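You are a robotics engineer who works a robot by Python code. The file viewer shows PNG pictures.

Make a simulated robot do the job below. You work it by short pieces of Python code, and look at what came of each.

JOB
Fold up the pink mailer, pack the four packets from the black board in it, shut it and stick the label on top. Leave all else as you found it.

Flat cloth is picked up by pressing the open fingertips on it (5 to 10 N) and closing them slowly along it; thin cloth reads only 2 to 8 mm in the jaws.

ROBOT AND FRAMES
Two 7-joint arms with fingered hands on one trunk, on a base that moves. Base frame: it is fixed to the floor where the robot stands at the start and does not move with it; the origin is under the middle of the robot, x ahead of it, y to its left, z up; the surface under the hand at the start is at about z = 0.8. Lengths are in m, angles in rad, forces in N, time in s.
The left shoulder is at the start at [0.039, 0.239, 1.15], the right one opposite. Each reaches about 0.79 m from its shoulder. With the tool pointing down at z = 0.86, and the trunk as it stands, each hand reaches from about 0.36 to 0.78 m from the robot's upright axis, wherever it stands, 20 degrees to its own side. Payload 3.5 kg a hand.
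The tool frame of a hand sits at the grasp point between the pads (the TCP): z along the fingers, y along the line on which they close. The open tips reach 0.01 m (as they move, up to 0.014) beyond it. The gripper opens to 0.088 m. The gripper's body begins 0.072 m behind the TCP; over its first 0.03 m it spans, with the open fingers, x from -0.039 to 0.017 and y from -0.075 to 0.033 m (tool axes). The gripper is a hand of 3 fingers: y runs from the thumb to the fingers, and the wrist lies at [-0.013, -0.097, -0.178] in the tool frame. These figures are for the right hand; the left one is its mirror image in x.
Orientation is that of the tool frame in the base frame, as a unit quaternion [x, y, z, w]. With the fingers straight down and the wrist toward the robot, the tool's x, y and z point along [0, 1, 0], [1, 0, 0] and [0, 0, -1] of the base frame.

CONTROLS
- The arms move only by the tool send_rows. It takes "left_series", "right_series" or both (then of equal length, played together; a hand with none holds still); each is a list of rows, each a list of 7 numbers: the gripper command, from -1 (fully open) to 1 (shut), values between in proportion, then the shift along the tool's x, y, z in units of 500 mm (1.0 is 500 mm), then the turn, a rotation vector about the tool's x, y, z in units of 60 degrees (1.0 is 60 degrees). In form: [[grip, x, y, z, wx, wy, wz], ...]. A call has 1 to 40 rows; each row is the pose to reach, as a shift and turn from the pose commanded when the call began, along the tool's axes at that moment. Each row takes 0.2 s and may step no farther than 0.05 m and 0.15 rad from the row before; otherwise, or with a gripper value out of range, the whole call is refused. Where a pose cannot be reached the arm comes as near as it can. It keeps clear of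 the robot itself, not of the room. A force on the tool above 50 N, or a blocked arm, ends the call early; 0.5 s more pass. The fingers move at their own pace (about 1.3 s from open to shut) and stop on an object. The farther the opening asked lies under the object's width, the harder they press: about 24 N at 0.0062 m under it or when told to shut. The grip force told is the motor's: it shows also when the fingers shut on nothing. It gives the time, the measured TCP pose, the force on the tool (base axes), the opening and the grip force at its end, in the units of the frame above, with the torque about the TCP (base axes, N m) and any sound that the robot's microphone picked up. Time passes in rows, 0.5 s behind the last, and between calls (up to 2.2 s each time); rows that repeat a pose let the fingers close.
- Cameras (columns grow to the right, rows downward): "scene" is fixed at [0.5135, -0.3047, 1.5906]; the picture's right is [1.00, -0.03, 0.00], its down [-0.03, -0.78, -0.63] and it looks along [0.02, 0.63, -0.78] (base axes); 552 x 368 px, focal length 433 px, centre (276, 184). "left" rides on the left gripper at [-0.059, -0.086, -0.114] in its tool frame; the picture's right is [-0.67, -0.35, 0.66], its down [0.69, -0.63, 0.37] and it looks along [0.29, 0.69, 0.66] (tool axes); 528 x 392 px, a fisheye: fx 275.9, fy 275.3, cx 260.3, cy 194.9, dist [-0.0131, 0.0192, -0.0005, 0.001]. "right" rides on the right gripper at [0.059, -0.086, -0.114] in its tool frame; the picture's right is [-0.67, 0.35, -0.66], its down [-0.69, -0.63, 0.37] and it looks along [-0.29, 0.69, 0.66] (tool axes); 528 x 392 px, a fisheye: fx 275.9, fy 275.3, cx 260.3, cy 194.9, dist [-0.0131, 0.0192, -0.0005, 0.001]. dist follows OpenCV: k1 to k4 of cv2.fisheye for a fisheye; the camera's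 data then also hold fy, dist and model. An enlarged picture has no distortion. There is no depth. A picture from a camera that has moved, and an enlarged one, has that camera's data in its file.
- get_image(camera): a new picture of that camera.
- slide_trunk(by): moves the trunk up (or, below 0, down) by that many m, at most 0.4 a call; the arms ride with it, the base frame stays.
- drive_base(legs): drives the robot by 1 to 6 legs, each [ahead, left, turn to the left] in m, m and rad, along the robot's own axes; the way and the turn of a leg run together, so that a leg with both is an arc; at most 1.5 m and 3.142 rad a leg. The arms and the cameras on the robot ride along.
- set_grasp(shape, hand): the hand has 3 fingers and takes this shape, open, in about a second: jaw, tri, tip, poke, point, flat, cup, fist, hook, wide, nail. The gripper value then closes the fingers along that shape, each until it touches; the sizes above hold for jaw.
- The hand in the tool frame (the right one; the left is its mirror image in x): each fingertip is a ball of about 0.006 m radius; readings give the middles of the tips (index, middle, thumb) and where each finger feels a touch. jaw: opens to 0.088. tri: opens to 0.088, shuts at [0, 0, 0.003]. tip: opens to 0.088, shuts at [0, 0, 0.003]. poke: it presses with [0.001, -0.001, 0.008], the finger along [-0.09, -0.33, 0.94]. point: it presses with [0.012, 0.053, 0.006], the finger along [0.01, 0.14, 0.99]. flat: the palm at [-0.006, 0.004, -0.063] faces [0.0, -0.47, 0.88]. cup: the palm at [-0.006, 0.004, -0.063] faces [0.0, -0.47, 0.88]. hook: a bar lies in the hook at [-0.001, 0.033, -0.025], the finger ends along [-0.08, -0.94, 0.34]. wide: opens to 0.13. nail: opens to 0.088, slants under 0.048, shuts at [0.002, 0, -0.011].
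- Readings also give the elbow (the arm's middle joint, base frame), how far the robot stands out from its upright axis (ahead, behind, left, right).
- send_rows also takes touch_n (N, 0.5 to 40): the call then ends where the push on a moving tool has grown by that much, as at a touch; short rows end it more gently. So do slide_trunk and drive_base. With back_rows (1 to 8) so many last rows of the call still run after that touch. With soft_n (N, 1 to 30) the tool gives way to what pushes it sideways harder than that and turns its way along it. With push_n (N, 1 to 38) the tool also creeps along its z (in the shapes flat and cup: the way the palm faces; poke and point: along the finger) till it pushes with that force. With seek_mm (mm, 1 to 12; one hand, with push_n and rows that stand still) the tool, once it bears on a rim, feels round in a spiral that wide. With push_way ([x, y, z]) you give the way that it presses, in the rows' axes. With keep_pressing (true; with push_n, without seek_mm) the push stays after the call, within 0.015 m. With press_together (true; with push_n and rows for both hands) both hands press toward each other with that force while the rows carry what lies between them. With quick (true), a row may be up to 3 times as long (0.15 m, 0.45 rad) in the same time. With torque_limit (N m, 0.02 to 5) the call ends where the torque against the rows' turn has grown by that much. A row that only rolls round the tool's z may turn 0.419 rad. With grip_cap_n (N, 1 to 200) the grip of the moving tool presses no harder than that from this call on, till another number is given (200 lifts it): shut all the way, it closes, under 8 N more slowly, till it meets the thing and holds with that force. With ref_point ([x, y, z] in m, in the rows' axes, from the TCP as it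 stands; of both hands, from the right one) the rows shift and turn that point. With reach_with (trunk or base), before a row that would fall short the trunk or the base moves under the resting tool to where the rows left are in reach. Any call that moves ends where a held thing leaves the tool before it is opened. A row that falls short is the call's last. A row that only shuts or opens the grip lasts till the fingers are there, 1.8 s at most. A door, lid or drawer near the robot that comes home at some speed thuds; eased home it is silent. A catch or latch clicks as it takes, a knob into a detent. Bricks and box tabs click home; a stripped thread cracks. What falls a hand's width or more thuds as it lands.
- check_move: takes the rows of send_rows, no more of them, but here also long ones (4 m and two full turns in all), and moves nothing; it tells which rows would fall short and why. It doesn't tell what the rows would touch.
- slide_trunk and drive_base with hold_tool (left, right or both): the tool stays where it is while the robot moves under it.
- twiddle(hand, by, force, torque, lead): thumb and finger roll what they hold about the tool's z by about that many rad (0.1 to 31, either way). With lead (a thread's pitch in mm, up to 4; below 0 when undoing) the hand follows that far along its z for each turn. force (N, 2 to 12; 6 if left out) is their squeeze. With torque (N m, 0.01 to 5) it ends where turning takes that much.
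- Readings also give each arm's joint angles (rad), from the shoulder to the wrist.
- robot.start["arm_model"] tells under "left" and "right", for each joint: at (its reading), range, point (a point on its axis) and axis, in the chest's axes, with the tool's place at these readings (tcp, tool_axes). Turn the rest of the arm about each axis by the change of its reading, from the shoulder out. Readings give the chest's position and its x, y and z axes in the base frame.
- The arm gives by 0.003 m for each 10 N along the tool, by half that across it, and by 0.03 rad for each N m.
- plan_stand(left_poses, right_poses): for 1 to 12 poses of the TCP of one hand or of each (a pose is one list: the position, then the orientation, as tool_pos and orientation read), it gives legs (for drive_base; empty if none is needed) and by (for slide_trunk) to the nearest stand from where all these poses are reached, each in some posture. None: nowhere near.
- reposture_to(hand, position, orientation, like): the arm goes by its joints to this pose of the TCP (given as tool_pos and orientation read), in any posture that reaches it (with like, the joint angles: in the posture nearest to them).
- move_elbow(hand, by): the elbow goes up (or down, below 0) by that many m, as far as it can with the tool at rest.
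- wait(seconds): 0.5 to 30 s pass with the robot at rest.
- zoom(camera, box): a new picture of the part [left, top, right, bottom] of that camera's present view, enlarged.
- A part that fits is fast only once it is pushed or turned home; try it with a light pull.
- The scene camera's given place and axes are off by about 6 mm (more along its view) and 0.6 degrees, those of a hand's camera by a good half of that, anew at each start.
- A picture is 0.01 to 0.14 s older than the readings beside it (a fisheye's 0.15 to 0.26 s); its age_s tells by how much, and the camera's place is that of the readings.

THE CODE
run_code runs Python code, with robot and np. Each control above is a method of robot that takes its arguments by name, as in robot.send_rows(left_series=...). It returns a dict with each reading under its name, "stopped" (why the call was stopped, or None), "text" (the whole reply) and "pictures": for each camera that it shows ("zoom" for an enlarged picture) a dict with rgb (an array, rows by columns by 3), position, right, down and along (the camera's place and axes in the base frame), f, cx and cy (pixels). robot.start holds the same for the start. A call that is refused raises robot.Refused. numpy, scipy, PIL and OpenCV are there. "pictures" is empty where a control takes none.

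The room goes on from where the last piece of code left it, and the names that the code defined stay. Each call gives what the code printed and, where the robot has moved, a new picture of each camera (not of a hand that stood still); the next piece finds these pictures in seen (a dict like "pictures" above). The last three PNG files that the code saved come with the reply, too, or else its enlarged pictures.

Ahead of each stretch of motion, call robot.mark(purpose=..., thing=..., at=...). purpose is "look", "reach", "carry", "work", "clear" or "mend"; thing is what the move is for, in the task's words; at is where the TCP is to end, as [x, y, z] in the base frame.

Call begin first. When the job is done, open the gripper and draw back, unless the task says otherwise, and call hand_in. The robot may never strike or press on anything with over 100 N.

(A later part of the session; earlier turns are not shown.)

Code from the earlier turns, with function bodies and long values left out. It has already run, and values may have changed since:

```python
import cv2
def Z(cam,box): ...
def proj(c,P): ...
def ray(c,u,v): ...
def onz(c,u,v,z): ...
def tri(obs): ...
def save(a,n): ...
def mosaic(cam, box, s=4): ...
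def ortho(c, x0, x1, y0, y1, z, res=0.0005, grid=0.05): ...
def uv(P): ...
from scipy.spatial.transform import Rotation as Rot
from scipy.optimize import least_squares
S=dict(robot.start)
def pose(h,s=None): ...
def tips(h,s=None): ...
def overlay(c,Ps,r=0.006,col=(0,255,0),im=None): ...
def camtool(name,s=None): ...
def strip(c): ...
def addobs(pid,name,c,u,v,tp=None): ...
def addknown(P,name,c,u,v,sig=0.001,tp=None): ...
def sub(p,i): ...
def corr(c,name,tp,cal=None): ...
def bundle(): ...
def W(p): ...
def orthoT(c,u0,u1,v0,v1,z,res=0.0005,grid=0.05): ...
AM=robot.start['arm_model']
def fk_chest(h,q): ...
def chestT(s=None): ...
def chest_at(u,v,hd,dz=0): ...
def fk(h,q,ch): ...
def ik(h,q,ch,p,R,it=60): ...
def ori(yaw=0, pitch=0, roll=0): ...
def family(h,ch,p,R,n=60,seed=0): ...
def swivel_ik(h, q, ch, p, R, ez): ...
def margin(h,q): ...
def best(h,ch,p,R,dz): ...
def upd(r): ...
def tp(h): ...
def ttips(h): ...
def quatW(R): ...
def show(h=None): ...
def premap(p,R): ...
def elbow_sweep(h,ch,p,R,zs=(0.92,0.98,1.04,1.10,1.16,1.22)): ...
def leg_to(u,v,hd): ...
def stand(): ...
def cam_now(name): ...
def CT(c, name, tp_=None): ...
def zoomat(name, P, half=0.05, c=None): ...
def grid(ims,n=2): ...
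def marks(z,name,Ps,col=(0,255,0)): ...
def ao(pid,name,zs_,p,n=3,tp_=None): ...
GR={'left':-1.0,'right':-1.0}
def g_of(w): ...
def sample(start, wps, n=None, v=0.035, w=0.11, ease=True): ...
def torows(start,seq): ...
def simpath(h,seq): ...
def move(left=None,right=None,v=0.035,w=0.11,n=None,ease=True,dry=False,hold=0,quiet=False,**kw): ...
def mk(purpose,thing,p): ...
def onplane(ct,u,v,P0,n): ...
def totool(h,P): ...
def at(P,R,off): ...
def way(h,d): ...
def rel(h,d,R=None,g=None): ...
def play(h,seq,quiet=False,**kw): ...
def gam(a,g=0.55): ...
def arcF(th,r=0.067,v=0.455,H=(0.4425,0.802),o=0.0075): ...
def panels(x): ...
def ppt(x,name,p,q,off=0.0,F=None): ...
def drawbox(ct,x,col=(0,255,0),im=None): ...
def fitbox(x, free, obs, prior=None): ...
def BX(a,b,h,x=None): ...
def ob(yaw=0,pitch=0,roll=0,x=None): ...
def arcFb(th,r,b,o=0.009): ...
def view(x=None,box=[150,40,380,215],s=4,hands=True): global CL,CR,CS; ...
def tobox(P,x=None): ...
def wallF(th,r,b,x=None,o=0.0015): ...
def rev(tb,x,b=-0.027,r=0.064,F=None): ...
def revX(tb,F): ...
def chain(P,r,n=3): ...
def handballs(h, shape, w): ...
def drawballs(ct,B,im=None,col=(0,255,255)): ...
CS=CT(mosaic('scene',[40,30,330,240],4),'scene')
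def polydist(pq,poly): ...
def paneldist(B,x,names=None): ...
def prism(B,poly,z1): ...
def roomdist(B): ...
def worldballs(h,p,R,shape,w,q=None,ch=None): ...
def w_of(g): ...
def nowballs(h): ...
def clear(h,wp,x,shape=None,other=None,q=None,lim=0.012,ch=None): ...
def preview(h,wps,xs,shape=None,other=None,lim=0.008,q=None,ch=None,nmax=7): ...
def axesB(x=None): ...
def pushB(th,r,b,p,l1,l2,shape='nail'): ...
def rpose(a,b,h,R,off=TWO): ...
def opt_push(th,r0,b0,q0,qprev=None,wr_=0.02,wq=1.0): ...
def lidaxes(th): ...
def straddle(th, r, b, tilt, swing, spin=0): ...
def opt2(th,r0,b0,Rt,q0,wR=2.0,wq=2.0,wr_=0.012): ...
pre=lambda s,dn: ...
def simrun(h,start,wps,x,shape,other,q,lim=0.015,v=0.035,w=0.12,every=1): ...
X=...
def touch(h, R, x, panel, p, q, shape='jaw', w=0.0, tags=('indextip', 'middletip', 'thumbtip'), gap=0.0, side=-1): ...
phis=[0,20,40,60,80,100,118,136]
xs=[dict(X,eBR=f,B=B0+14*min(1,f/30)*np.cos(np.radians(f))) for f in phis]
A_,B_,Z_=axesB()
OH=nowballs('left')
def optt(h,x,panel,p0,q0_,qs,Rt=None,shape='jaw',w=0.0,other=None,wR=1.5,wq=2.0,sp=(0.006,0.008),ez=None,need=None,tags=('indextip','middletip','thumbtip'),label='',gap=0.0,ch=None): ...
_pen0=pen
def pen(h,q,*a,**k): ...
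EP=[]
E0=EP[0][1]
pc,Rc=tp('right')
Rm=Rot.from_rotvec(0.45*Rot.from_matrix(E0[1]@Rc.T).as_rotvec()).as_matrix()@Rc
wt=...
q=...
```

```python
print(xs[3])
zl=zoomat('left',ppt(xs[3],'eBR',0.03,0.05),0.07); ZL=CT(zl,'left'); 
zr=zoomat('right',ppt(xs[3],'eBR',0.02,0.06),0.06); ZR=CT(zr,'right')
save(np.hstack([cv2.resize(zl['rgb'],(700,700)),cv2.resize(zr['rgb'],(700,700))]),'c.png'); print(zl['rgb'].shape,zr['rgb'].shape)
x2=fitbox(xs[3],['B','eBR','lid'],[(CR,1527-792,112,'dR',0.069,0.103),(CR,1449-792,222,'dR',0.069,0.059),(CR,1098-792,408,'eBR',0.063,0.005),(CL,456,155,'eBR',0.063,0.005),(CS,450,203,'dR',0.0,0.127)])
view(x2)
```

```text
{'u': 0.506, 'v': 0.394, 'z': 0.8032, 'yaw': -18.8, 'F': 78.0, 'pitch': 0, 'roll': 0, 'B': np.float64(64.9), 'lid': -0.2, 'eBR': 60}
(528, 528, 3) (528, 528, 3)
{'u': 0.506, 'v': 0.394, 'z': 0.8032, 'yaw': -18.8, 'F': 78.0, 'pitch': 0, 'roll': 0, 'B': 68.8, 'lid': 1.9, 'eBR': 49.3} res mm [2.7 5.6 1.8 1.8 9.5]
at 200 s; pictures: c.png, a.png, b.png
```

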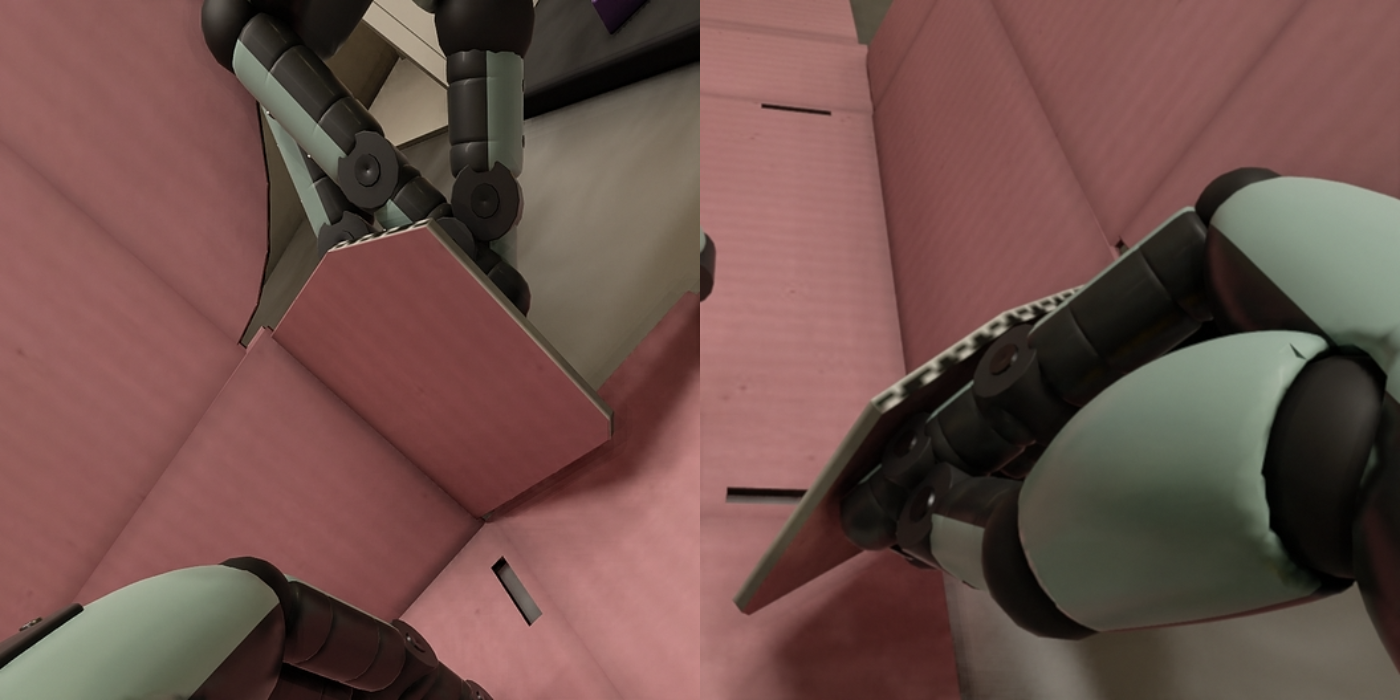

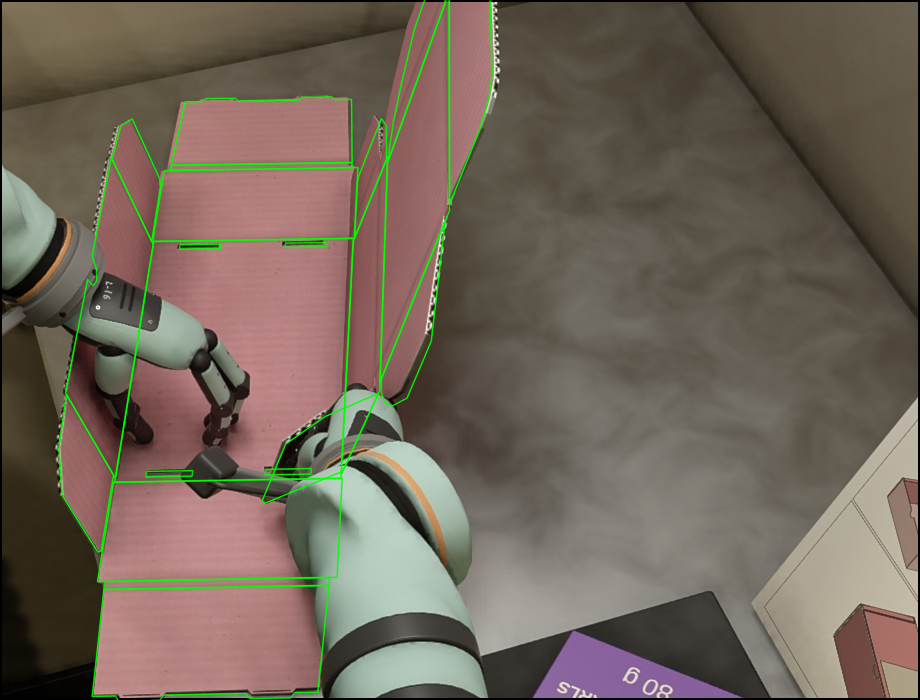

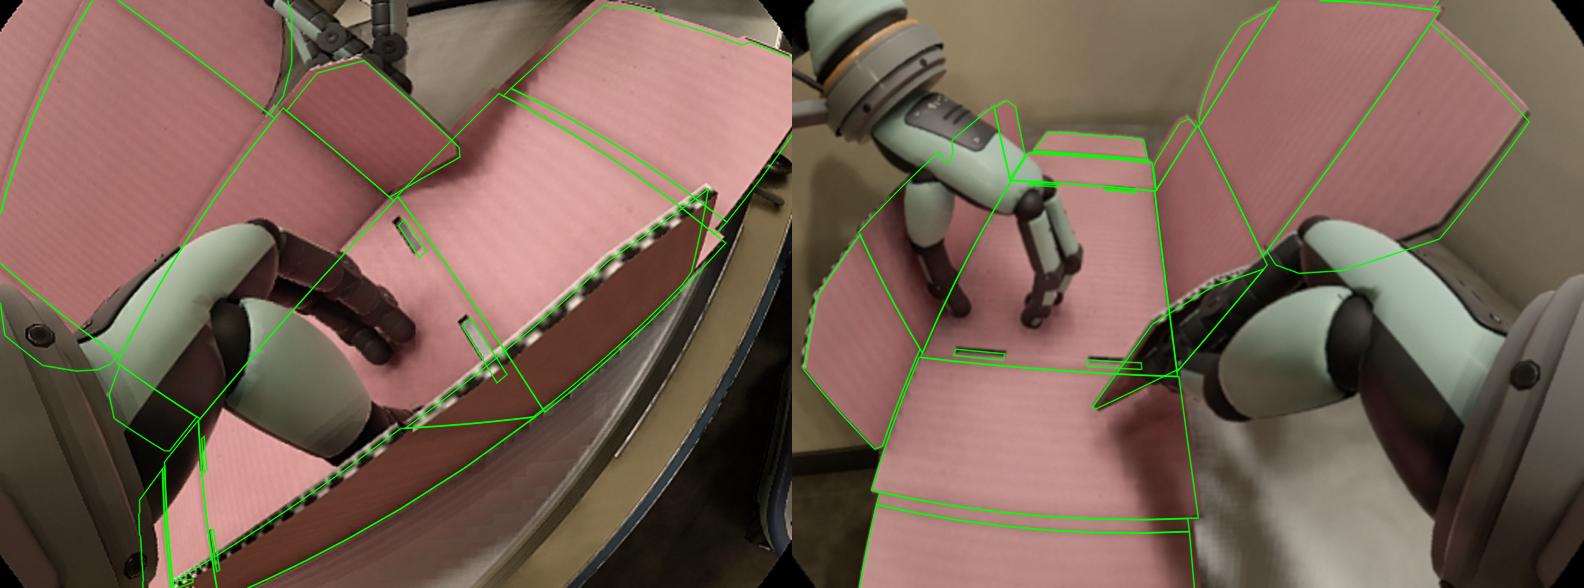

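```python
print([ (round(float(x['B']),1),x['eBR']) for x in xs])
move(right=[e[1] for e in EP[4:]],v=0.012,w=0.09)
show('left')
view(xs[-1])
```

```text
[(57.9, 0), (66.7, 20), (68.6, 40), (64.9, 60), (60.3, 80), (55.5, 100), (51.3, 118), (47.8, 136)]
11 rows
right p [0.5313 0.2983 0.8575] y [0.466 0.834 0.294] z [ 0.14   0.258 -0.956] F [0.1 0.1 0.6] w 0.0002 gf 24.2 elb [ 0.447 -0.121  0.988] q [ 0.95  0.6  -0.99  1.82  0.74 -1.03  0.95]
t 202.6 stopped None chest z 1.1491
   ['left_still pressing with: 16', 'left_touch: [-, -, [-0.0036, -0.025, 0.0098]]', 'right_touch: [-, [-0.0078, 0.0197, -0.0013], -]', "right joints allow a turn about the tool's z of: [1.571, -0.524]"]
left p [0.4482 0.3318 0.8135] y [ 0.954 -0.299  0.013] z [ 0.013 -0.003 -1.   ] F [-0.6  2.  15.6] w 0.0298 gf 0.2 elb [0.142 0.56  0.953] q [ 0.7   0.71 -0.83  2.02  0.98 -1.4   0.93]
t 202.6 stopped None chest z 1.1491
at 203 s; pictures: scene, right, a.png, b.png
```

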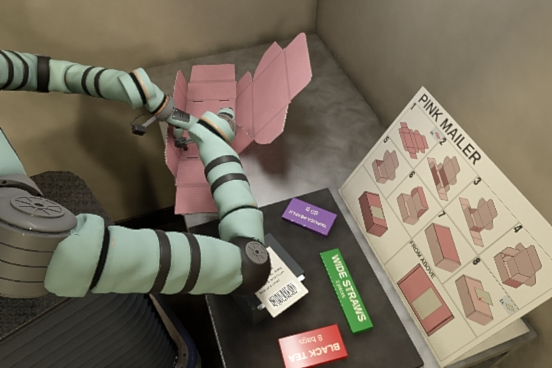

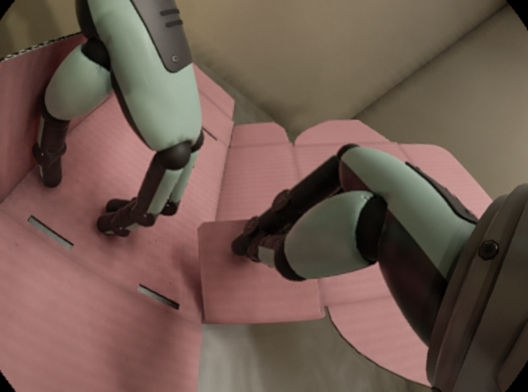

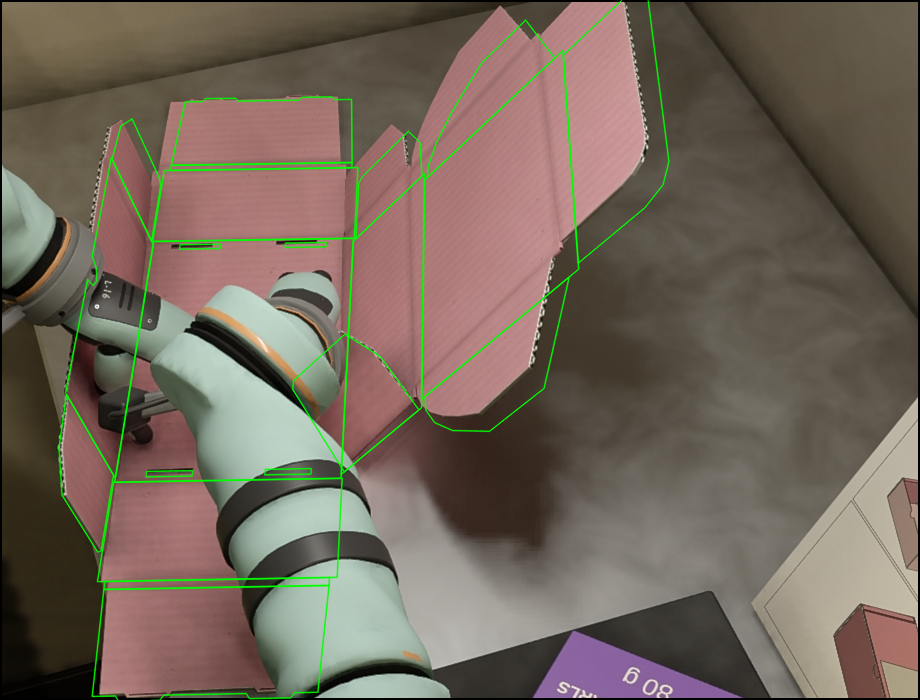

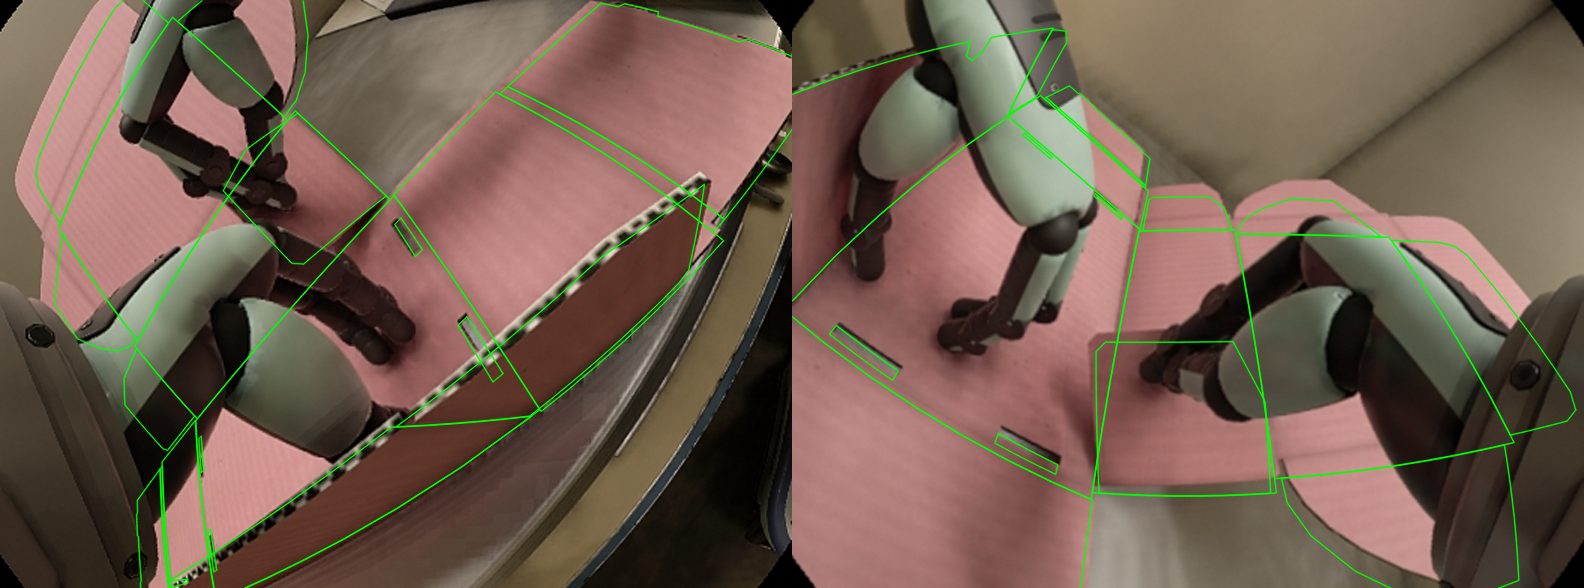

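```python
x2=fitbox(xs[-1],['u','v','yaw','B','eBR','lid'],[(CS,170,102,'iL',0.0765,-0.063),(CS,338,97,'iL',0.0765,0.063),(CS,500,7,'dL',0.069,0.103),(CS,391,125,'eBL',0.065,0.059),(CS,530,366,'dR',0.069,0.103),(CS,100,694,'iR',0.0765,-0.063),
 (CR,1093-792,335,'eBR',0.063,0.005,-0.003),(CR,1269-792,479,'eBR',0.0,0.075,-0.003),(CR,1029-792,444,'base',0.0367,-0.107),(CR,866-792,347,'base',-0.0367,-0.107),(CL,409,236,'base',0.0367,-0.107)])
view(x2)
r=robot.wait(seconds=0.5) if False else None
print(S['right_force'],S['right_moment'] if 'right_moment' in S else [k for k in S if 'mom' in k or 'torq' in k])
```

```text
{'u': 0.5034, 'v': 0.3974, 'z': 0.8032, 'yaw': -17.2, 'F': 78.0, 'pitch': 0, 'roll': 0, 'B': 51.2, 'lid': -0.1, 'eBR': 139.2} res mm [0.7 1.3 1.6 1.  1.6 0.5 1.1 0.6 1.2 1.1 3.9]
[0.1, 0.1, 0.6] [0.02, 0.01, -0.02]
at 203 s; pictures: a.png, b.png
```

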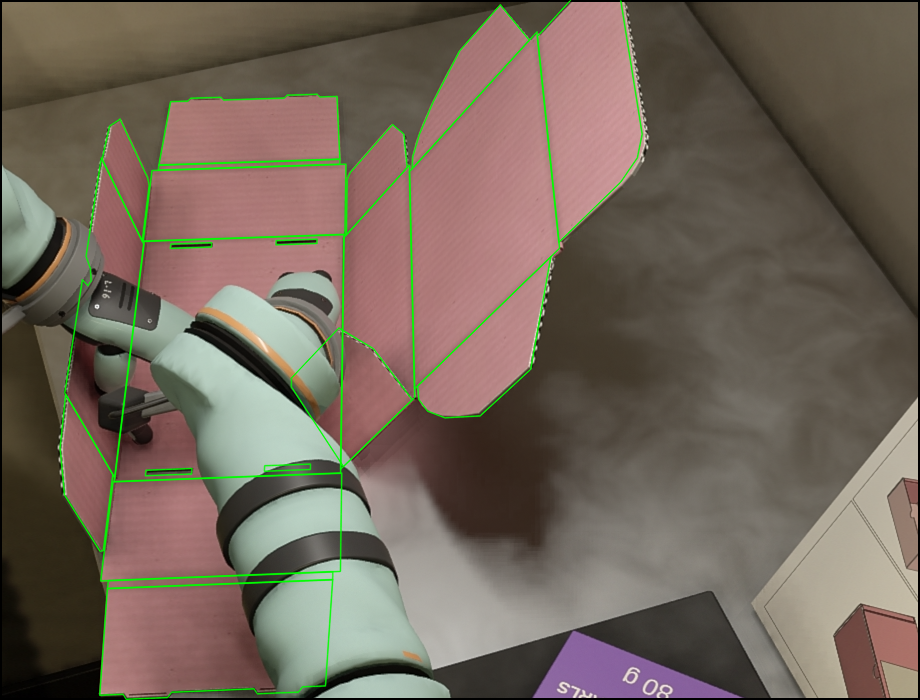

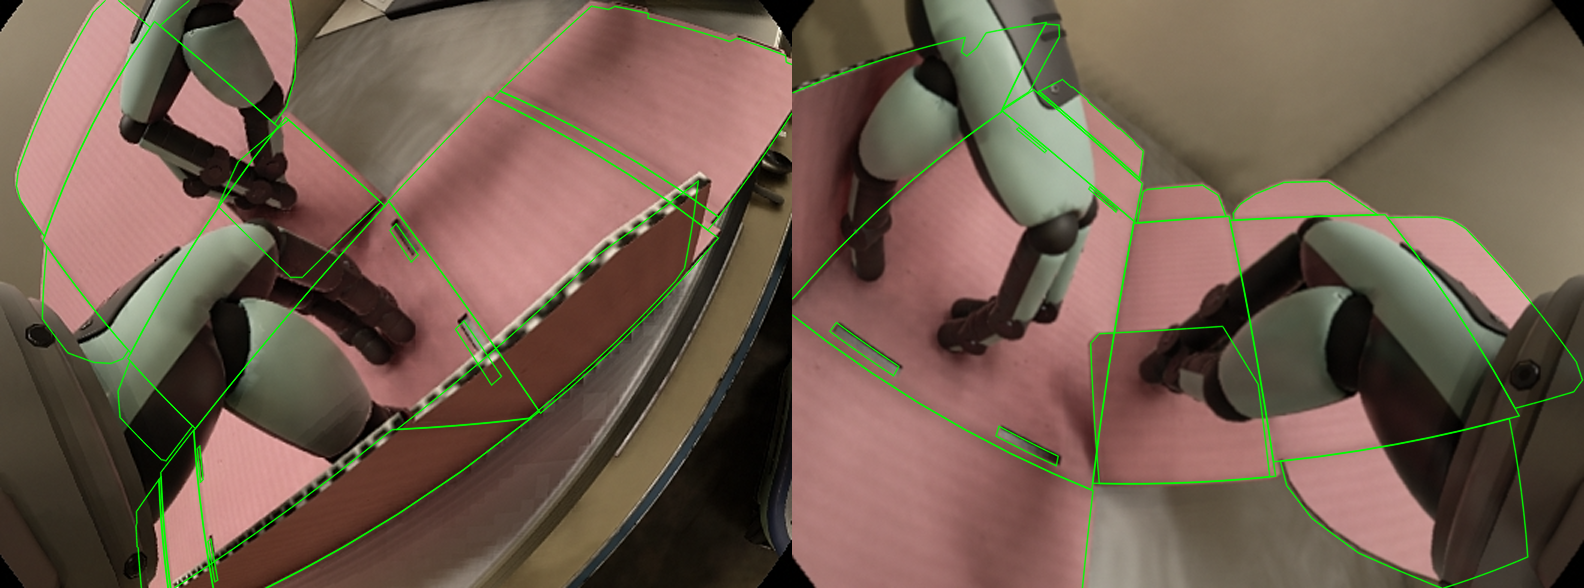

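```python
XP=dict(x2); X=dict(x2,B=58.0,eBR=76.0,lid=0)
ql=np.array(S['left_joint angles']); qr=np.array(S['right_joint angles'])
for yb,a_,b_ in [(-50,0,0.04),(-60,0,0.04),(-70,0,0.045),(-40,0,0.03),(-55,0.005,0.035)]:
    R=ob(yb,0); wp=(BX(a_,b_,0.009),R,-1.0)
    q=ql
    for s_ in sample(tp('left')+(GR['left'],),[rel('left',[0,0,0.02]),(wp[0]+[0,0,0.015],R,-1),wp]): q,e=ik('left',q,chestT(),s_[0],s_[1])
    q,e,o=clear('left',wp,X,'jaw',None,q,0.02); print(yb,round(e,4),np.round(q,2),np.round(fk('left',q,chestT())[2][3],3),[c for c in o if c[2] not in('base','table')][:6])
print(np.round(AM['right']['range'],2))
```

```text
-50 0.0 [ 0.98  0.72 -0.79  1.23  2.04 -1.41 -0.69] [0.205 0.562 1.015] []
-60 0.0 [ 1.03  0.68 -0.8   1.11  2.14 -1.55 -0.84] [0.221 0.551 1.02 ] []
-70 0.0 [ 1.09  0.62 -0.81  0.96  2.24 -1.71 -0.99] [0.24  0.538 1.027] [(17, 'thumbtip', 'oL')]
-40 0.0 [ 0.93  0.76 -0.79  1.37  1.89 -1.27 -0.48] [0.189 0.57  1.01 ] []
-55 0.0 [ 1.01  0.68 -0.8   1.16  2.08 -1.47 -0.76] [0.216 0.554 1.017] []
[[-1.15  2.97]
 [-0.4   2.57]
 [-2.57  2.57]
 [ 0.03  2.51]
 [-2.86  2.86]
 [-2.86  2.86]
 [-3.    3.  ]]
at 203 s; pictures: none, as the robot has not moved
```

```python
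HL=(BX(0.0,0.04,0.009),ob(-58,0),-1.0)
q=ql
for s_ in sample(tp('left')+(GR['left'],),[rel('left',[0,0,0.02]),(HL[0]+[0,0,0.015],HL[1],-1),HL]): q,e=ik('left',q,chestT(),s_[0],s_[1])
qHL=q; OH2=worldballs('left',HL[0],HL[1],'jaw',0.088,qHL)
phis=[0,20,40,60,80,100,120,139]; dF=[0,8,10,7,2,-2,-5,-7]
xs=[dict(X,F=78+d,eFR=p) for p,d in zip(phis,dF)]
q=qr; EF=[]
for x,ph in zip(xs,phis):
    Rt=ob(np.interp(ph,[0,80,139],[45,70,80]),np.interp(ph,[0,80,139],[25,25,15]),np.interp(ph,[0,80,139],[-10,5,15]))
    q,wp=optt('right',x,'eFR',0.050,0.042,q,Rt,other=OH2,ez=1.0,wR=3,label=str(ph)); EF.append((q,wp))
```

```text
0 cost 16.1 [ 0.9  0.7 -1.3  2.2  0.7 -1.   1.6] pq [ 0.052  0.051 -0.   ] z [-0.28  0.36 -0.89] y [0.56 0.81 0.16] elb [ 0.45 -0.16  0.99] []
20 cost 3.0 [ 1.1  0.6 -1.6  2.2  0.2 -1.6  1.6] pq [ 0.05   0.042 -0.   ] z [ 0.45  0.23 -0.86] y [0.28 0.88 0.38] elb [ 0.46 -0.1   1.  ] []
40 cost 0.9 [ 1.1  0.6 -1.7  2.2  0.1 -1.7  1.9] pq [ 0.05   0.042 -0.   ] z [ 0.48  0.3  -0.82] y [0.4  0.76 0.51] elb [ 0.46 -0.1   1.  ] []
60 cost 0.4 [ 1.1  0.6 -1.6  2.1  0.1 -1.7  2.1] pq [ 0.05   0.042 -0.   ] z [ 0.43  0.39 -0.81] y [0.52 0.63 0.58] elb [ 0.46 -0.1   1.  ] []
80 cost 0.3 [ 1.1  0.6 -1.6  2.1  0.  -1.5  2.2] pq [ 0.05   0.042 -0.   ] z [ 0.36  0.45 -0.82] y [0.59 0.57 0.57] elb [ 0.46 -0.11  1.  ] []
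100 cost 0.3 [ 1.1  0.6 -1.5  2.1  0.1 -1.4  2.1] pq [ 0.05   0.042 -0.   ] z [ 0.26  0.45 -0.86] y [0.63 0.6  0.5 ] elb [ 0.46 -0.11  1.  ] []
120 cost 0.4 [ 1.1  0.6 -1.4  2.   0.2 -1.3  1.9] pq [0.05  0.042 0.   ] z [ 0.16  0.45 -0.88] y [0.63 0.64 0.44] elb [ 0.46 -0.11  1.  ] []
139 cost 0.4 [ 1.1  0.6 -1.4  2.   0.3 -1.1  1.8] pq [0.05  0.042 0.   ] z [ 0.07  0.44 -0.89] y [0.61 0.69 0.39] elb [ 0.46 -0.1   1.  ] []
at 203 s; pictures: none, as the robot has not moved
```

```python
EF[0]=optt('right',xs[0],'eFR',0.050,0.042,EF[1][0],EF[1][1][1],other=OH2,ez=1.0,wR=3,label='0')
def simboth(wl,wr,x,sl='jaw',sr='jaw',ql=None,qr=None,stl=None,str_=None,v=0.035,w=0.11,lim=0.012,every=1,skip=()):
    stl=stl or tp('left')+(GR['left'],); str_=str_ or tp('right')+(GR['right'],)
    ql=np.array(S['left_joint angles']) if ql is None else ql; qr=np.array(S['right_joint angles']) if qr is None else qr
    n=max(len(sample(stl,wl,None,v,w)),len(sample(str_,wr,None,v,w)))
    for i,(a,b) in enumerate(zip(sample(stl,wl,n,v,w),sample(str_,wr,n,v,w))):
        ql,e,o=clear('left',a,x,sl,None,ql,lim); ot=worldballs('left',a[0],a[1],sl,w_of(a[2]),ql)
        qr,e2,o2=clear('right',b,x,sr,ot,qr,lim)
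        f=lambda o:' '.join('%s/%s:%d'%(b_,c_,a_) for a_,b_,c_ in [k for k in o if k[2] not in skip][:4])
        if i%every==0 or i==n-1: print(i,'L %.3f'%e,np.round(fk('left',ql,chestT())[2][3],2),f(o),'| R %.3f'%e2,np.round(qr,1),np.round(fk('right',qr,chestT())[2][3],2),f(o2))
    return ql,qr
pr,Rr=tp('right'); print(tobox(pr),tobox(EF[0][1][0]))
Rm=Rot.from_rotvec(Rot.from_matrix(EF[0][1][1]@Rr.T).as_rotvec()*0.4).as_matrix()@Rr
wrel=[(BX(0.035,-0.11,0.064),Rr,1.0),(BX(0.02,-0.15,0.075),Rr,1.0)]
q=simrun('right',tp('right')+(1.0,),wrel,X,'jaw',nowballs('left'),qr,lim=0.012,v=0.02)
p0=tobox(EF[0][1][0])
wr=[(BX(-0.02,-0.18,0.09),Rm,1.0),(BX(p0[0]-0.012,-0.185,0.085),EF[0][1][1],1.0),(BX(p0[0]-0.012,p0[1],p0[2]+0.008),EF[0][1][1],1.0)]
wl=[(rel('left',[0.004,0.012,0.022])[0],tp('left')[1],GR['left']),(BX(-0.005,0.0,0.035),ob(-35,0),-0.5),(HL[0]+[0,0,0.008],HL[1],-1.0)]
simboth(wl,wr,X,qr=q,str_=wrel[-1],skip=('base','table'))
```

```text
0 cost 0.2 [ 1.1  0.5 -1.7  2.2  0.2 -1.7  1.6] pq [ 0.05   0.042 -0.   ] z [ 0.52  0.23 -0.82] y [0.17 0.92 0.36] elb [ 0.46 -0.08  1.  ] []
[ 0.056  -0.0864  0.0543] [-0.0957 -0.1663  0.0327]
0.0002 [ 0.9  0.6 -1.   1.8  0.7 -1.   1. ] [ 0.44 -0.13  0.98] [(-3, 'thumb', 'eBR'), (12, 'thumbtip', 'eBR')]
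0.0 [ 0.9  0.6 -1.   1.9  0.7 -1.1  1. ] [ 0.44 -0.13  0.98] [(-2, 'thumb', 'eBR'), (2, 'thumbtip', 'eBR')]
0.0 [ 0.9  0.7 -1.   2.   0.7 -1.1  1. ] [ 0.44 -0.15  0.98] [(0, 'middletip', 'eBR'), (0, 'thumbtip', 'eBR'), (2, 'middle', 'eBR'), (6, 'indextip', 'eBR')]
0.0 [ 0.9  0.7 -1.   2.1  0.7 -1.2  1.1] [ 0.43 -0.16  0.98] [(4, 'middle', 'eBR'), (4, 'middletip', 'eBR'), (12, 'indextip', 'eBR')]
0.0001 [ 0.8  0.7 -1.   2.1  0.7 -1.2  1.1] [ 0.43 -0.17  0.98] []
0 L 0.000 [0.14 0.57 0.97]  | R 0.000 [ 0.8  0.7 -1.   2.2  0.7 -1.2  1.1] [ 0.43 -0.17  0.98] 
1 L 0.000 [0.15 0.58 0.98]  | R 0.000 [ 0.8  0.7 -1.   2.2  0.7 -1.3  1.1] [ 0.43 -0.17  0.97] 
2 L 0.000 [0.15 0.58 0.99]  | R 0.000 [ 0.8  0.7 -1.   2.3  0.6 -1.4  1.1] [ 0.42 -0.17  0.97] 
3 L 0.000 [0.16 0.58 1.  ]  | R 0.000 [ 0.8  0.7 -1.   2.4  0.5 -1.4  1.1] [ 0.42 -0.17  0.96] 
4 L 0.000 [0.16 0.59 1.01]  | R 0.000 [ 0.8  0.6 -1.1  2.4  0.5 -1.5  1.1] [ 0.41 -0.16  0.95] 
5 L 0.000 [0.17 0.58 1.01]  | R 0.000 [ 0.8  0.6 -1.2  2.4  0.4 -1.6  1.1] [ 0.4  -0.15  0.94] arm/disp:7
6 L 0.000 [0.18 0.58 1.02]  | R 0.000 [ 0.7  0.5 -1.2  2.4  0.3 -1.7  1.1] [ 0.4  -0.13  0.93] arm/disp:2
7 L 0.000 [0.19 0.58 1.02]  | R 0.000 [ 0.7  0.5 -1.3  2.4  0.3 -1.7  1.1] [ 0.39 -0.12  0.92] arm/disp:1
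8 L 0.000 [0.2  0.57 1.02]  | R 0.000 [ 0.7  0.5 -1.3  2.3  0.2 -1.7  1.1] [ 0.39 -0.12  0.92] arm/disp:1
9 L 0.000 [0.21 0.56 1.02]  | R 0.000 [ 0.7  0.5 -1.4  2.3  0.1 -1.6  1.1] [ 0.39 -0.12  0.92] arm/disp:0 middle/eFR:8 middletip/eFR:8
10 L 0.000 [0.22 0.56 1.02]  | R 0.000 [ 0.7  0.4 -1.4  2.2  0.1 -1.6  1.1] [ 0.39 -0.11  0.92] arm/disp:0 middle/eFR:10 middletip/eFR:10
at 203 s; pictures: none, as the robot has not moved
```

```python
def ikz(h,q,p,R,ez,ch=None):
    ch=ch or chestT()
    def f(y):
        a,B_,P,_=fk(h,y,ch); return np.r_[(a-p)*1000,Rot.from_matrix(B_@R.T).as_rotvec()*300,(P[3][2]-ez)*100]
    rg=np.array(AM[h]['range']); o=least_squares(f,np.clip(q,rg[:,0]+.051,rg[:,1]-.051),bounds=(rg[:,0]+.05,rg[:,1]-.05)); return o.x,np.abs(o.fun).max()
def simj(h,q0,q1,x,shape,w,other,lim=0.015,n=8,skip=()):
    for f in np.linspace(0,1,n+1):
        q=q0+(q1-q0)*f; p,R,P,_=fk(h,q,chestT()); o=clear(h,(p,R,g_of(w)),x,shape,other,q,lim)[2]
        print(np.round(tobox(p,x),3),np.round(P[3],2),[k for k in o if k[2] not in skip][:4])
wrel=[(BX(0.035,-0.11,0.068),Rr,1.0),(BX(0.02,-0.15,0.088),Rr,1.0)]
q=qr
for s_ in sample(tp('right')+(1.0,),wrel): q,e=ik('right',q,chestT(),s_[0],s_[1])
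qrel=q
PRE=(BX(p0[0]-0.014,-0.185,0.085),EF[0][1][1],1.0)
qpre,e=ikz('right',EF[0][0],PRE[0],PRE[1],1.05); print(e,qpre)
simj('right',qrel,qpre,X,'jaw',0,OH2)
wdn=[(BX(p0[0]-0.012,p0[1]-0.003,p0[2]+0.012),EF[0][1][1],1.0)]
q=simrun('right',PRE,wdn,X,'jaw',OH2,qpre)
preview('right',[e[1] for e in EF],xs,'jaw',OH2,0.012,q)
for e in EF: q,_=ik('right',q,chestT(),e[1][0],e[1][1]); print(np.round(fk('right',q,chestT())[2][3],3))
simrun('left',tp('left')+(GR['left'],),wl,X,'jaw',worldballs('right',wrel[-1][0],Rr,'jaw',0,qrel),ql)
```

```text
1.6653345369377348e-13 [ 1.3248  0.4851 -1.7267  2.4071  0.4889 -1.9436  1.819 ]
[ 0.02  -0.15   0.088] [ 0.44 -0.17  0.98] []
[-0.005 -0.149  0.083] [ 0.45 -0.15  0.99] []
[-0.027 -0.15   0.08 ] [ 0.45 -0.14  1.  ] []
[-0.047 -0.153  0.078] [ 0.46 -0.12  1.  ] []
[-0.063 -0.158  0.077] [ 0.46 -0.1   1.01] [(13, 'indextip', 'eFR'), (15, 'index', 'eFR')]
[-0.078 -0.163  0.077] [ 0.47 -0.09  1.02] [(2, 'indextip', 'eFR'), (6, 'thumbtip', 'eFR'), (7, 'index', 'eFR'), (13, 'middletip', 'eFR')]
[-0.09  -0.17   0.078] [ 0.47 -0.07  1.03] [(7, 'indextip', 'eFR'), (9, 'thumbtip', 'eFR'), (10, 'middletip', 'eFR'), (13, 'index', 'eFR')]
[-0.101 -0.177  0.081] [ 0.47 -0.06  1.04] []
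[-0.11  -0.185  0.085] [ 0.48 -0.05  1.05] []
0.0 [ 1.3  0.5 -1.8  2.3  0.4 -1.9  1.8] [ 0.47 -0.04  1.05] [(10, 'middletip', 'eFR')]
0.0 [ 1.3  0.4 -1.8  2.3  0.4 -1.8  1.8] [ 0.47 -0.04  1.04] [(9, 'middle', 'eFR'), (9, 'middletip', 'eFR')]
0 err 0.0000 m 0.29 [ 1.3  0.5 -1.8  2.2  0.3 -1.8  1.8] middle/eFR:0 middletip/eFR:0 thumbtip/eFR:8 thumb/eFR:12
1 err 0.0000 m 0.28 [ 1.3  0.5 -1.8  2.2  0.3 -1.7  1.9] middle/eFR:-1 middletip/eFR:0 indextip/eFR:12
2 err 0.0000 m 0.33 [ 1.2  0.5 -1.8  2.2  0.2 -1.8  2.1] middle/eFR:-1 middletip/eFR:0 index/eFR:7 indextip/eFR:7
3 err 0.0000 m 0.37 [ 1.2  0.6 -1.7  2.1  0.1 -1.7  2.2] middle/eFR:-1 middletip/eFR:0 index/eFR:1 indextip/eFR:1
4 err 0.0000 m 0.39 [ 1.2  0.6 -1.7  2.1  0.1 -1.6  2.3] index/eFR:-1 indextip/eFR:0 middle/eFR:4 middletip/eFR:4 thumbtip/eFR:12
5 err 0.0000 m 0.43 [ 1.2  0.6 -1.6  2.1  0.2 -1.4  2.3] index/eFR:0 indextip/eFR:0 middletip/eFR:7 middle/eFR:8 thumbtip/eFR:11
6 err 0.0000 m 0.47 [ 1.3  0.6 -1.6  2.   0.2 -1.3  2.2] indextip/eFR:0 index/eFR:1 thumbtip/eFR:8 middletip/eFR:10
7 err 0.0000 m 0.53 [ 1.4  0.6 -1.7  2.   0.3 -1.1  2.2] indextip/eFR:0 index/eFR:3 thumbtip/eFR:5 middletip/eFR:11
[ 0.474 -0.041  1.045]
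[ 0.481 -0.062  1.055]
[ 0.47  -0.077  1.025]
[ 0.465 -0.091  1.014]
[ 0.47  -0.098  1.023]
[ 0.478 -0.09   1.042]
[ 0.484 -0.079  1.06 ]
[ 0.488 -0.067  1.075]
0.0 [ 0.7  0.7 -0.8  2.   1.  -1.4  0.9] [0.14 0.57 0.97] [(12, 'thumb', 'F'), (13, 'thumbtip', 'F')]
0.0 [ 0.8  0.8 -0.8  2.   1.1 -1.3  0.8] [0.15 0.58 0.98] []
0.0 [ 0.8  0.8 -0.8  1.9  1.2 -1.2  0.6] [0.15 0.58 0.99] []
0.0 [ 0.8  0.8 -0.8  1.8  1.4 -1.2  0.4] [0.16 0.58 1.  ] []
0.0 [ 0.9  0.8 -0.8  1.8  1.5 -1.2  0.2] [0.16 0.59 1.01] []
0.0 [ 0.9  0.8 -0.8  1.7  1.7 -1.2 -0.1] [0.17 0.58 1.01] []
0.0 [ 0.9  0.8 -0.8  1.6  1.8 -1.2 -0.2] [0.18 0.58 1.02] []
0.0 [ 0.9  0.8 -0.8  1.5  1.9 -1.3 -0.4] [0.19 0.58 1.02] []
0.0 [ 1.   0.8 -0.8  1.3  2.  -1.4 -0.6] [0.2  0.57 1.02] []
0.0 [ 1.   0.7 -0.8  1.2  2.1 -1.5 -0.7] [0.21 0.56 1.02] [(11, 'indextip', 'base'), (11, 'middletip', 'base'), (12, 'thumbtip', 'base'), (15, 'indextip', 'table')]
0.0 [ 1.   0.7 -0.8  1.2  2.1 -1.5 -0.8] [0.22 0.56 1.02] [(9, 'indextip', 'base'), (9, 'middletip', 'base'), (10, 'thumbtip', 'base'), (12, 'indextip', 'table')]
at 203 s; pictures: none, as the robot has not moved
```

```python
wrel=[(BX(0.035,-0.11,0.068),Rr,1.0),(BX(0.018,-0.15,0.097),Rr,1.0)]
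mk('clear','back right ear of the pink mailer',wrel[-1][0])
move(right=wrel,v=0.022)
mk('reach','base of the pink mailer, to hold it down',HL[0])
move(left=wl,v=0.035,w=0.12)
move(left=[rel('left',[0,0,-0.014])],n=3,ease=False,touch_n=3)
mk('work','base of the pink mailer, to hold it down',HL[0])
play('left',[tp('left')+(GR['left'],)]*4,push_n=17,keep_pressing=True)
view(X)
```

```text
5 rows
right p [0.476  0.2478 0.902 ] y [0.466 0.834 0.296] z [ 0.141  0.26  -0.955] F [ 1.  -0.1  0.7] w 0.0002 gf 24.5 elb [ 0.443 -0.166  0.989] q [ 0.88  0.73 -0.93  2.18  0.8  -1.28  1.12]
t 204.1 stopped None chest z 1.1491
   ['left_still pressing with: 16', 'left_touch: [-, -, [-0.0028, -0.0254, 0.0099]]', "right joints allow a turn about the tool's z of: [1.396, -4.887]"]
11 rows
left p [0.5127 0.4343 0.813 ] y [ 0.259 -0.966  0.006] z [ 0.006 -0.004 -1.   ] F [-0.1  0.7 -0.2] w 0.0876 gf 0.2 elb [0.209 0.558 1.013] q [ 1.    0.7  -0.77  1.2   2.1  -1.52 -0.77]
t 207.3 stopped None chest z 1.1472
   ["left joints allow a turn about the tool's z of: [1.047, -3.491]"]
3 rows
left p [0.5134 0.4333 0.8131] y [ 0.259 -0.966  0.009] z [ 0.004 -0.008 -1.   ] F [-0.6  0.5 -0.6] w 0.0876 gf 0.1 elb [0.213 0.559 1.016] q [ 1.    0.7  -0.77  1.19  2.1  -1.52 -0.78]
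t 208.2 stopped stopped in row 2 (left hand): the force on the tool changed by as much as was asked; the commanded pose now lies on the row's line, as far along as the tool got chest z 1.1472
   ["left joints allow a turn about the tool's z of: [1.047, -3.491]", "stopped in row 2 (left hand): the force on the tool changed by as much as was asked; the commanded pose now lies on the row's line, as far along as the tool got"]
left p [0.5138 0.4338 0.8092] y [ 0.26  -0.965  0.029] z [ 0.019 -0.024 -1.   ] F [-0.5  4.5 20.2] w 0.0811 gf 0.1 elb [0.208 0.556 1.01 ] q [ 0.99  0.69 -0.75  1.17  2.11 -1.52 -0.81]
t 209.5 stopped None chest z 1.1468
   touch [None, [0.0071, 0.0521, 0.0089], [0.0008, -0.0509, 0.006]] ['left_still pressing with: 17']
at 210 s; pictures: scene, right, left, a.png, b.png
```

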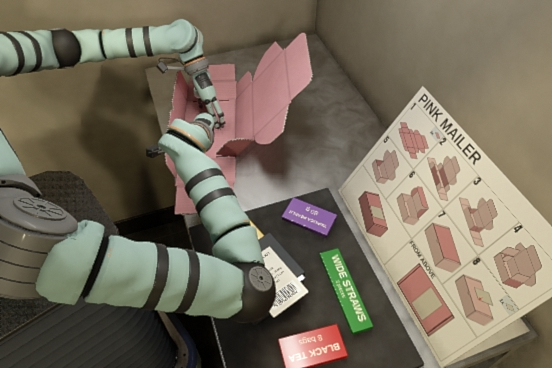

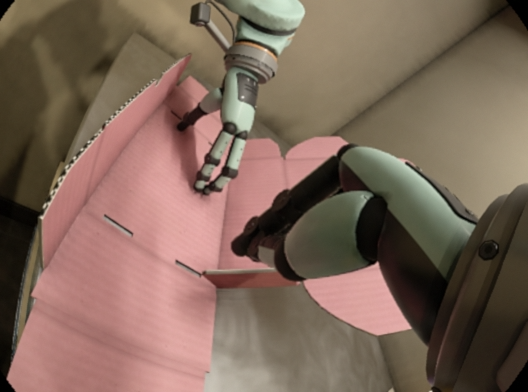

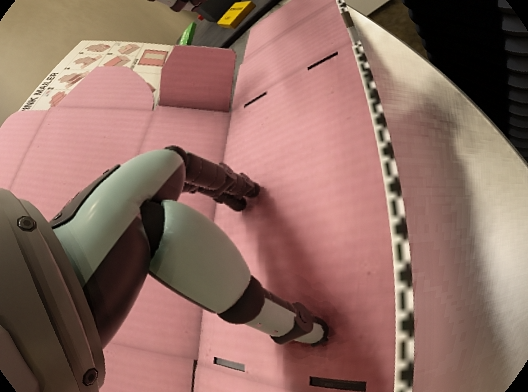

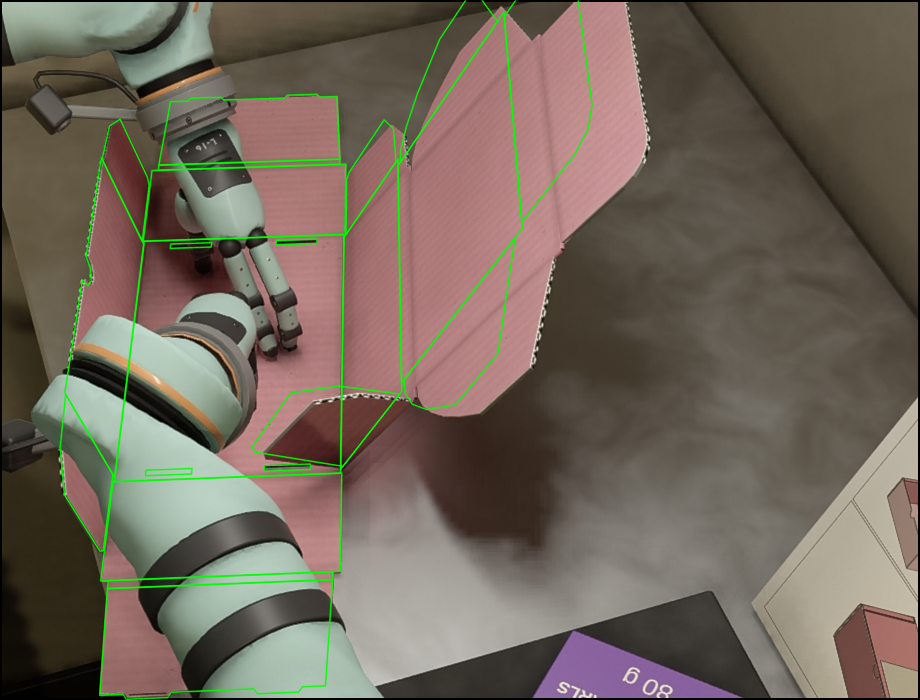

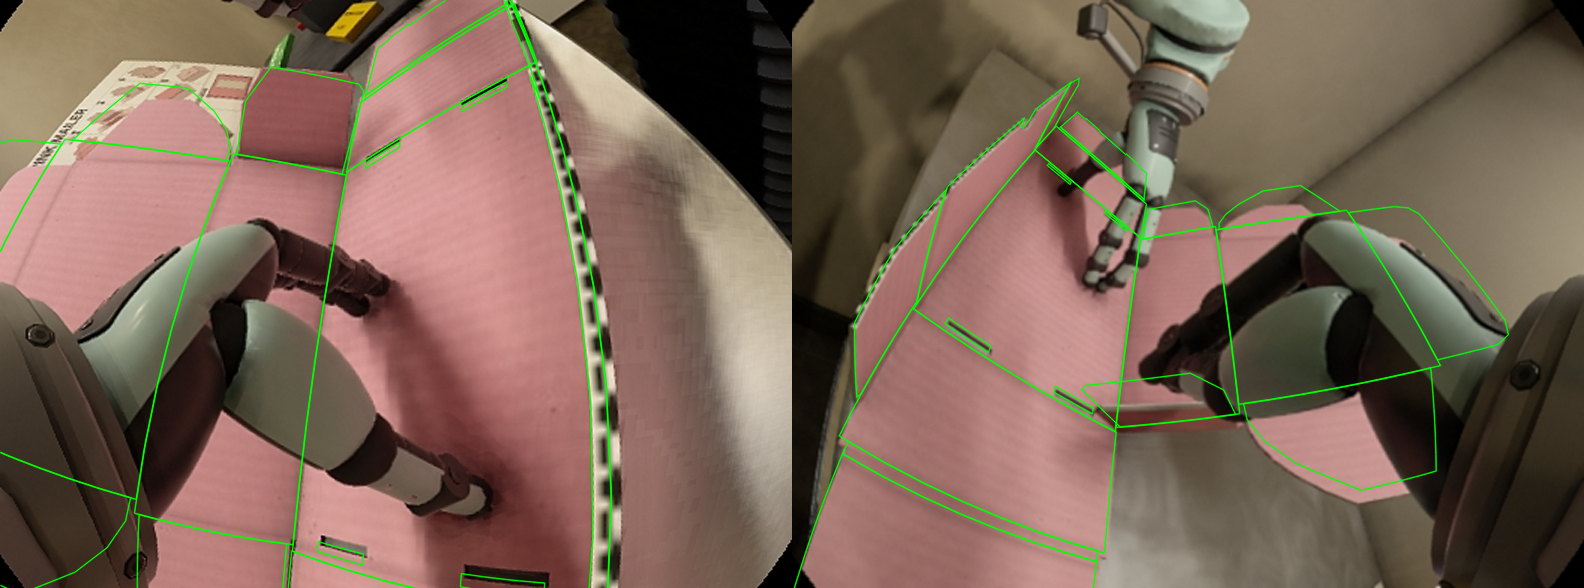

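```python
x2=fitbox(dict(X,B=51),['u','v','yaw','B','eBR','lid'],[(CS,170,102,'iL',0.0765,-0.063),(CS,338,97,'iL',0.0765,0.063),(CS,500,7,'dL',0.069,0.103),(CS,391,125,'eBL',0.065,0.059),(CS,530,366,'dR',0.069,0.103),(CS,100,694,'iR',0.0765,-0.063),
 (CS,264,456,'eBR',0.063,0.005),(CS,314,403,'eBR',0.065,0.059),(CR,1095-792,409,'eBR',0.063,0.005),(CR,1074-792,400,'base',0.0367,-0.107),(CR,968-792,335,'base',-0.0367,-0.107),(CL,383,151,'base',0.0367,-0.107),(CL,484,92,'base',-0.0367,-0.107),(CL,352,77,'eBR',0.063,0.005),(CL,263,68,'eBR',0.065,0.059)])
view(x2,hands=True)
```

```text
{'u': 0.5029, 'v': 0.3966, 'z': 0.8032, 'yaw': -17.2, 'F': 78.0, 'pitch': 0, 'roll': 0, 'B': 50.9, 'lid': 0.3, 'eBR': 66.8} res mm [0.1 1.2 1.  0.9 2.4 1.4 0.8 1.5 1.  0.9 0.8 1.8 1.7 2.3 1.2]
at 210 s; pictures: a.png, b.png
```

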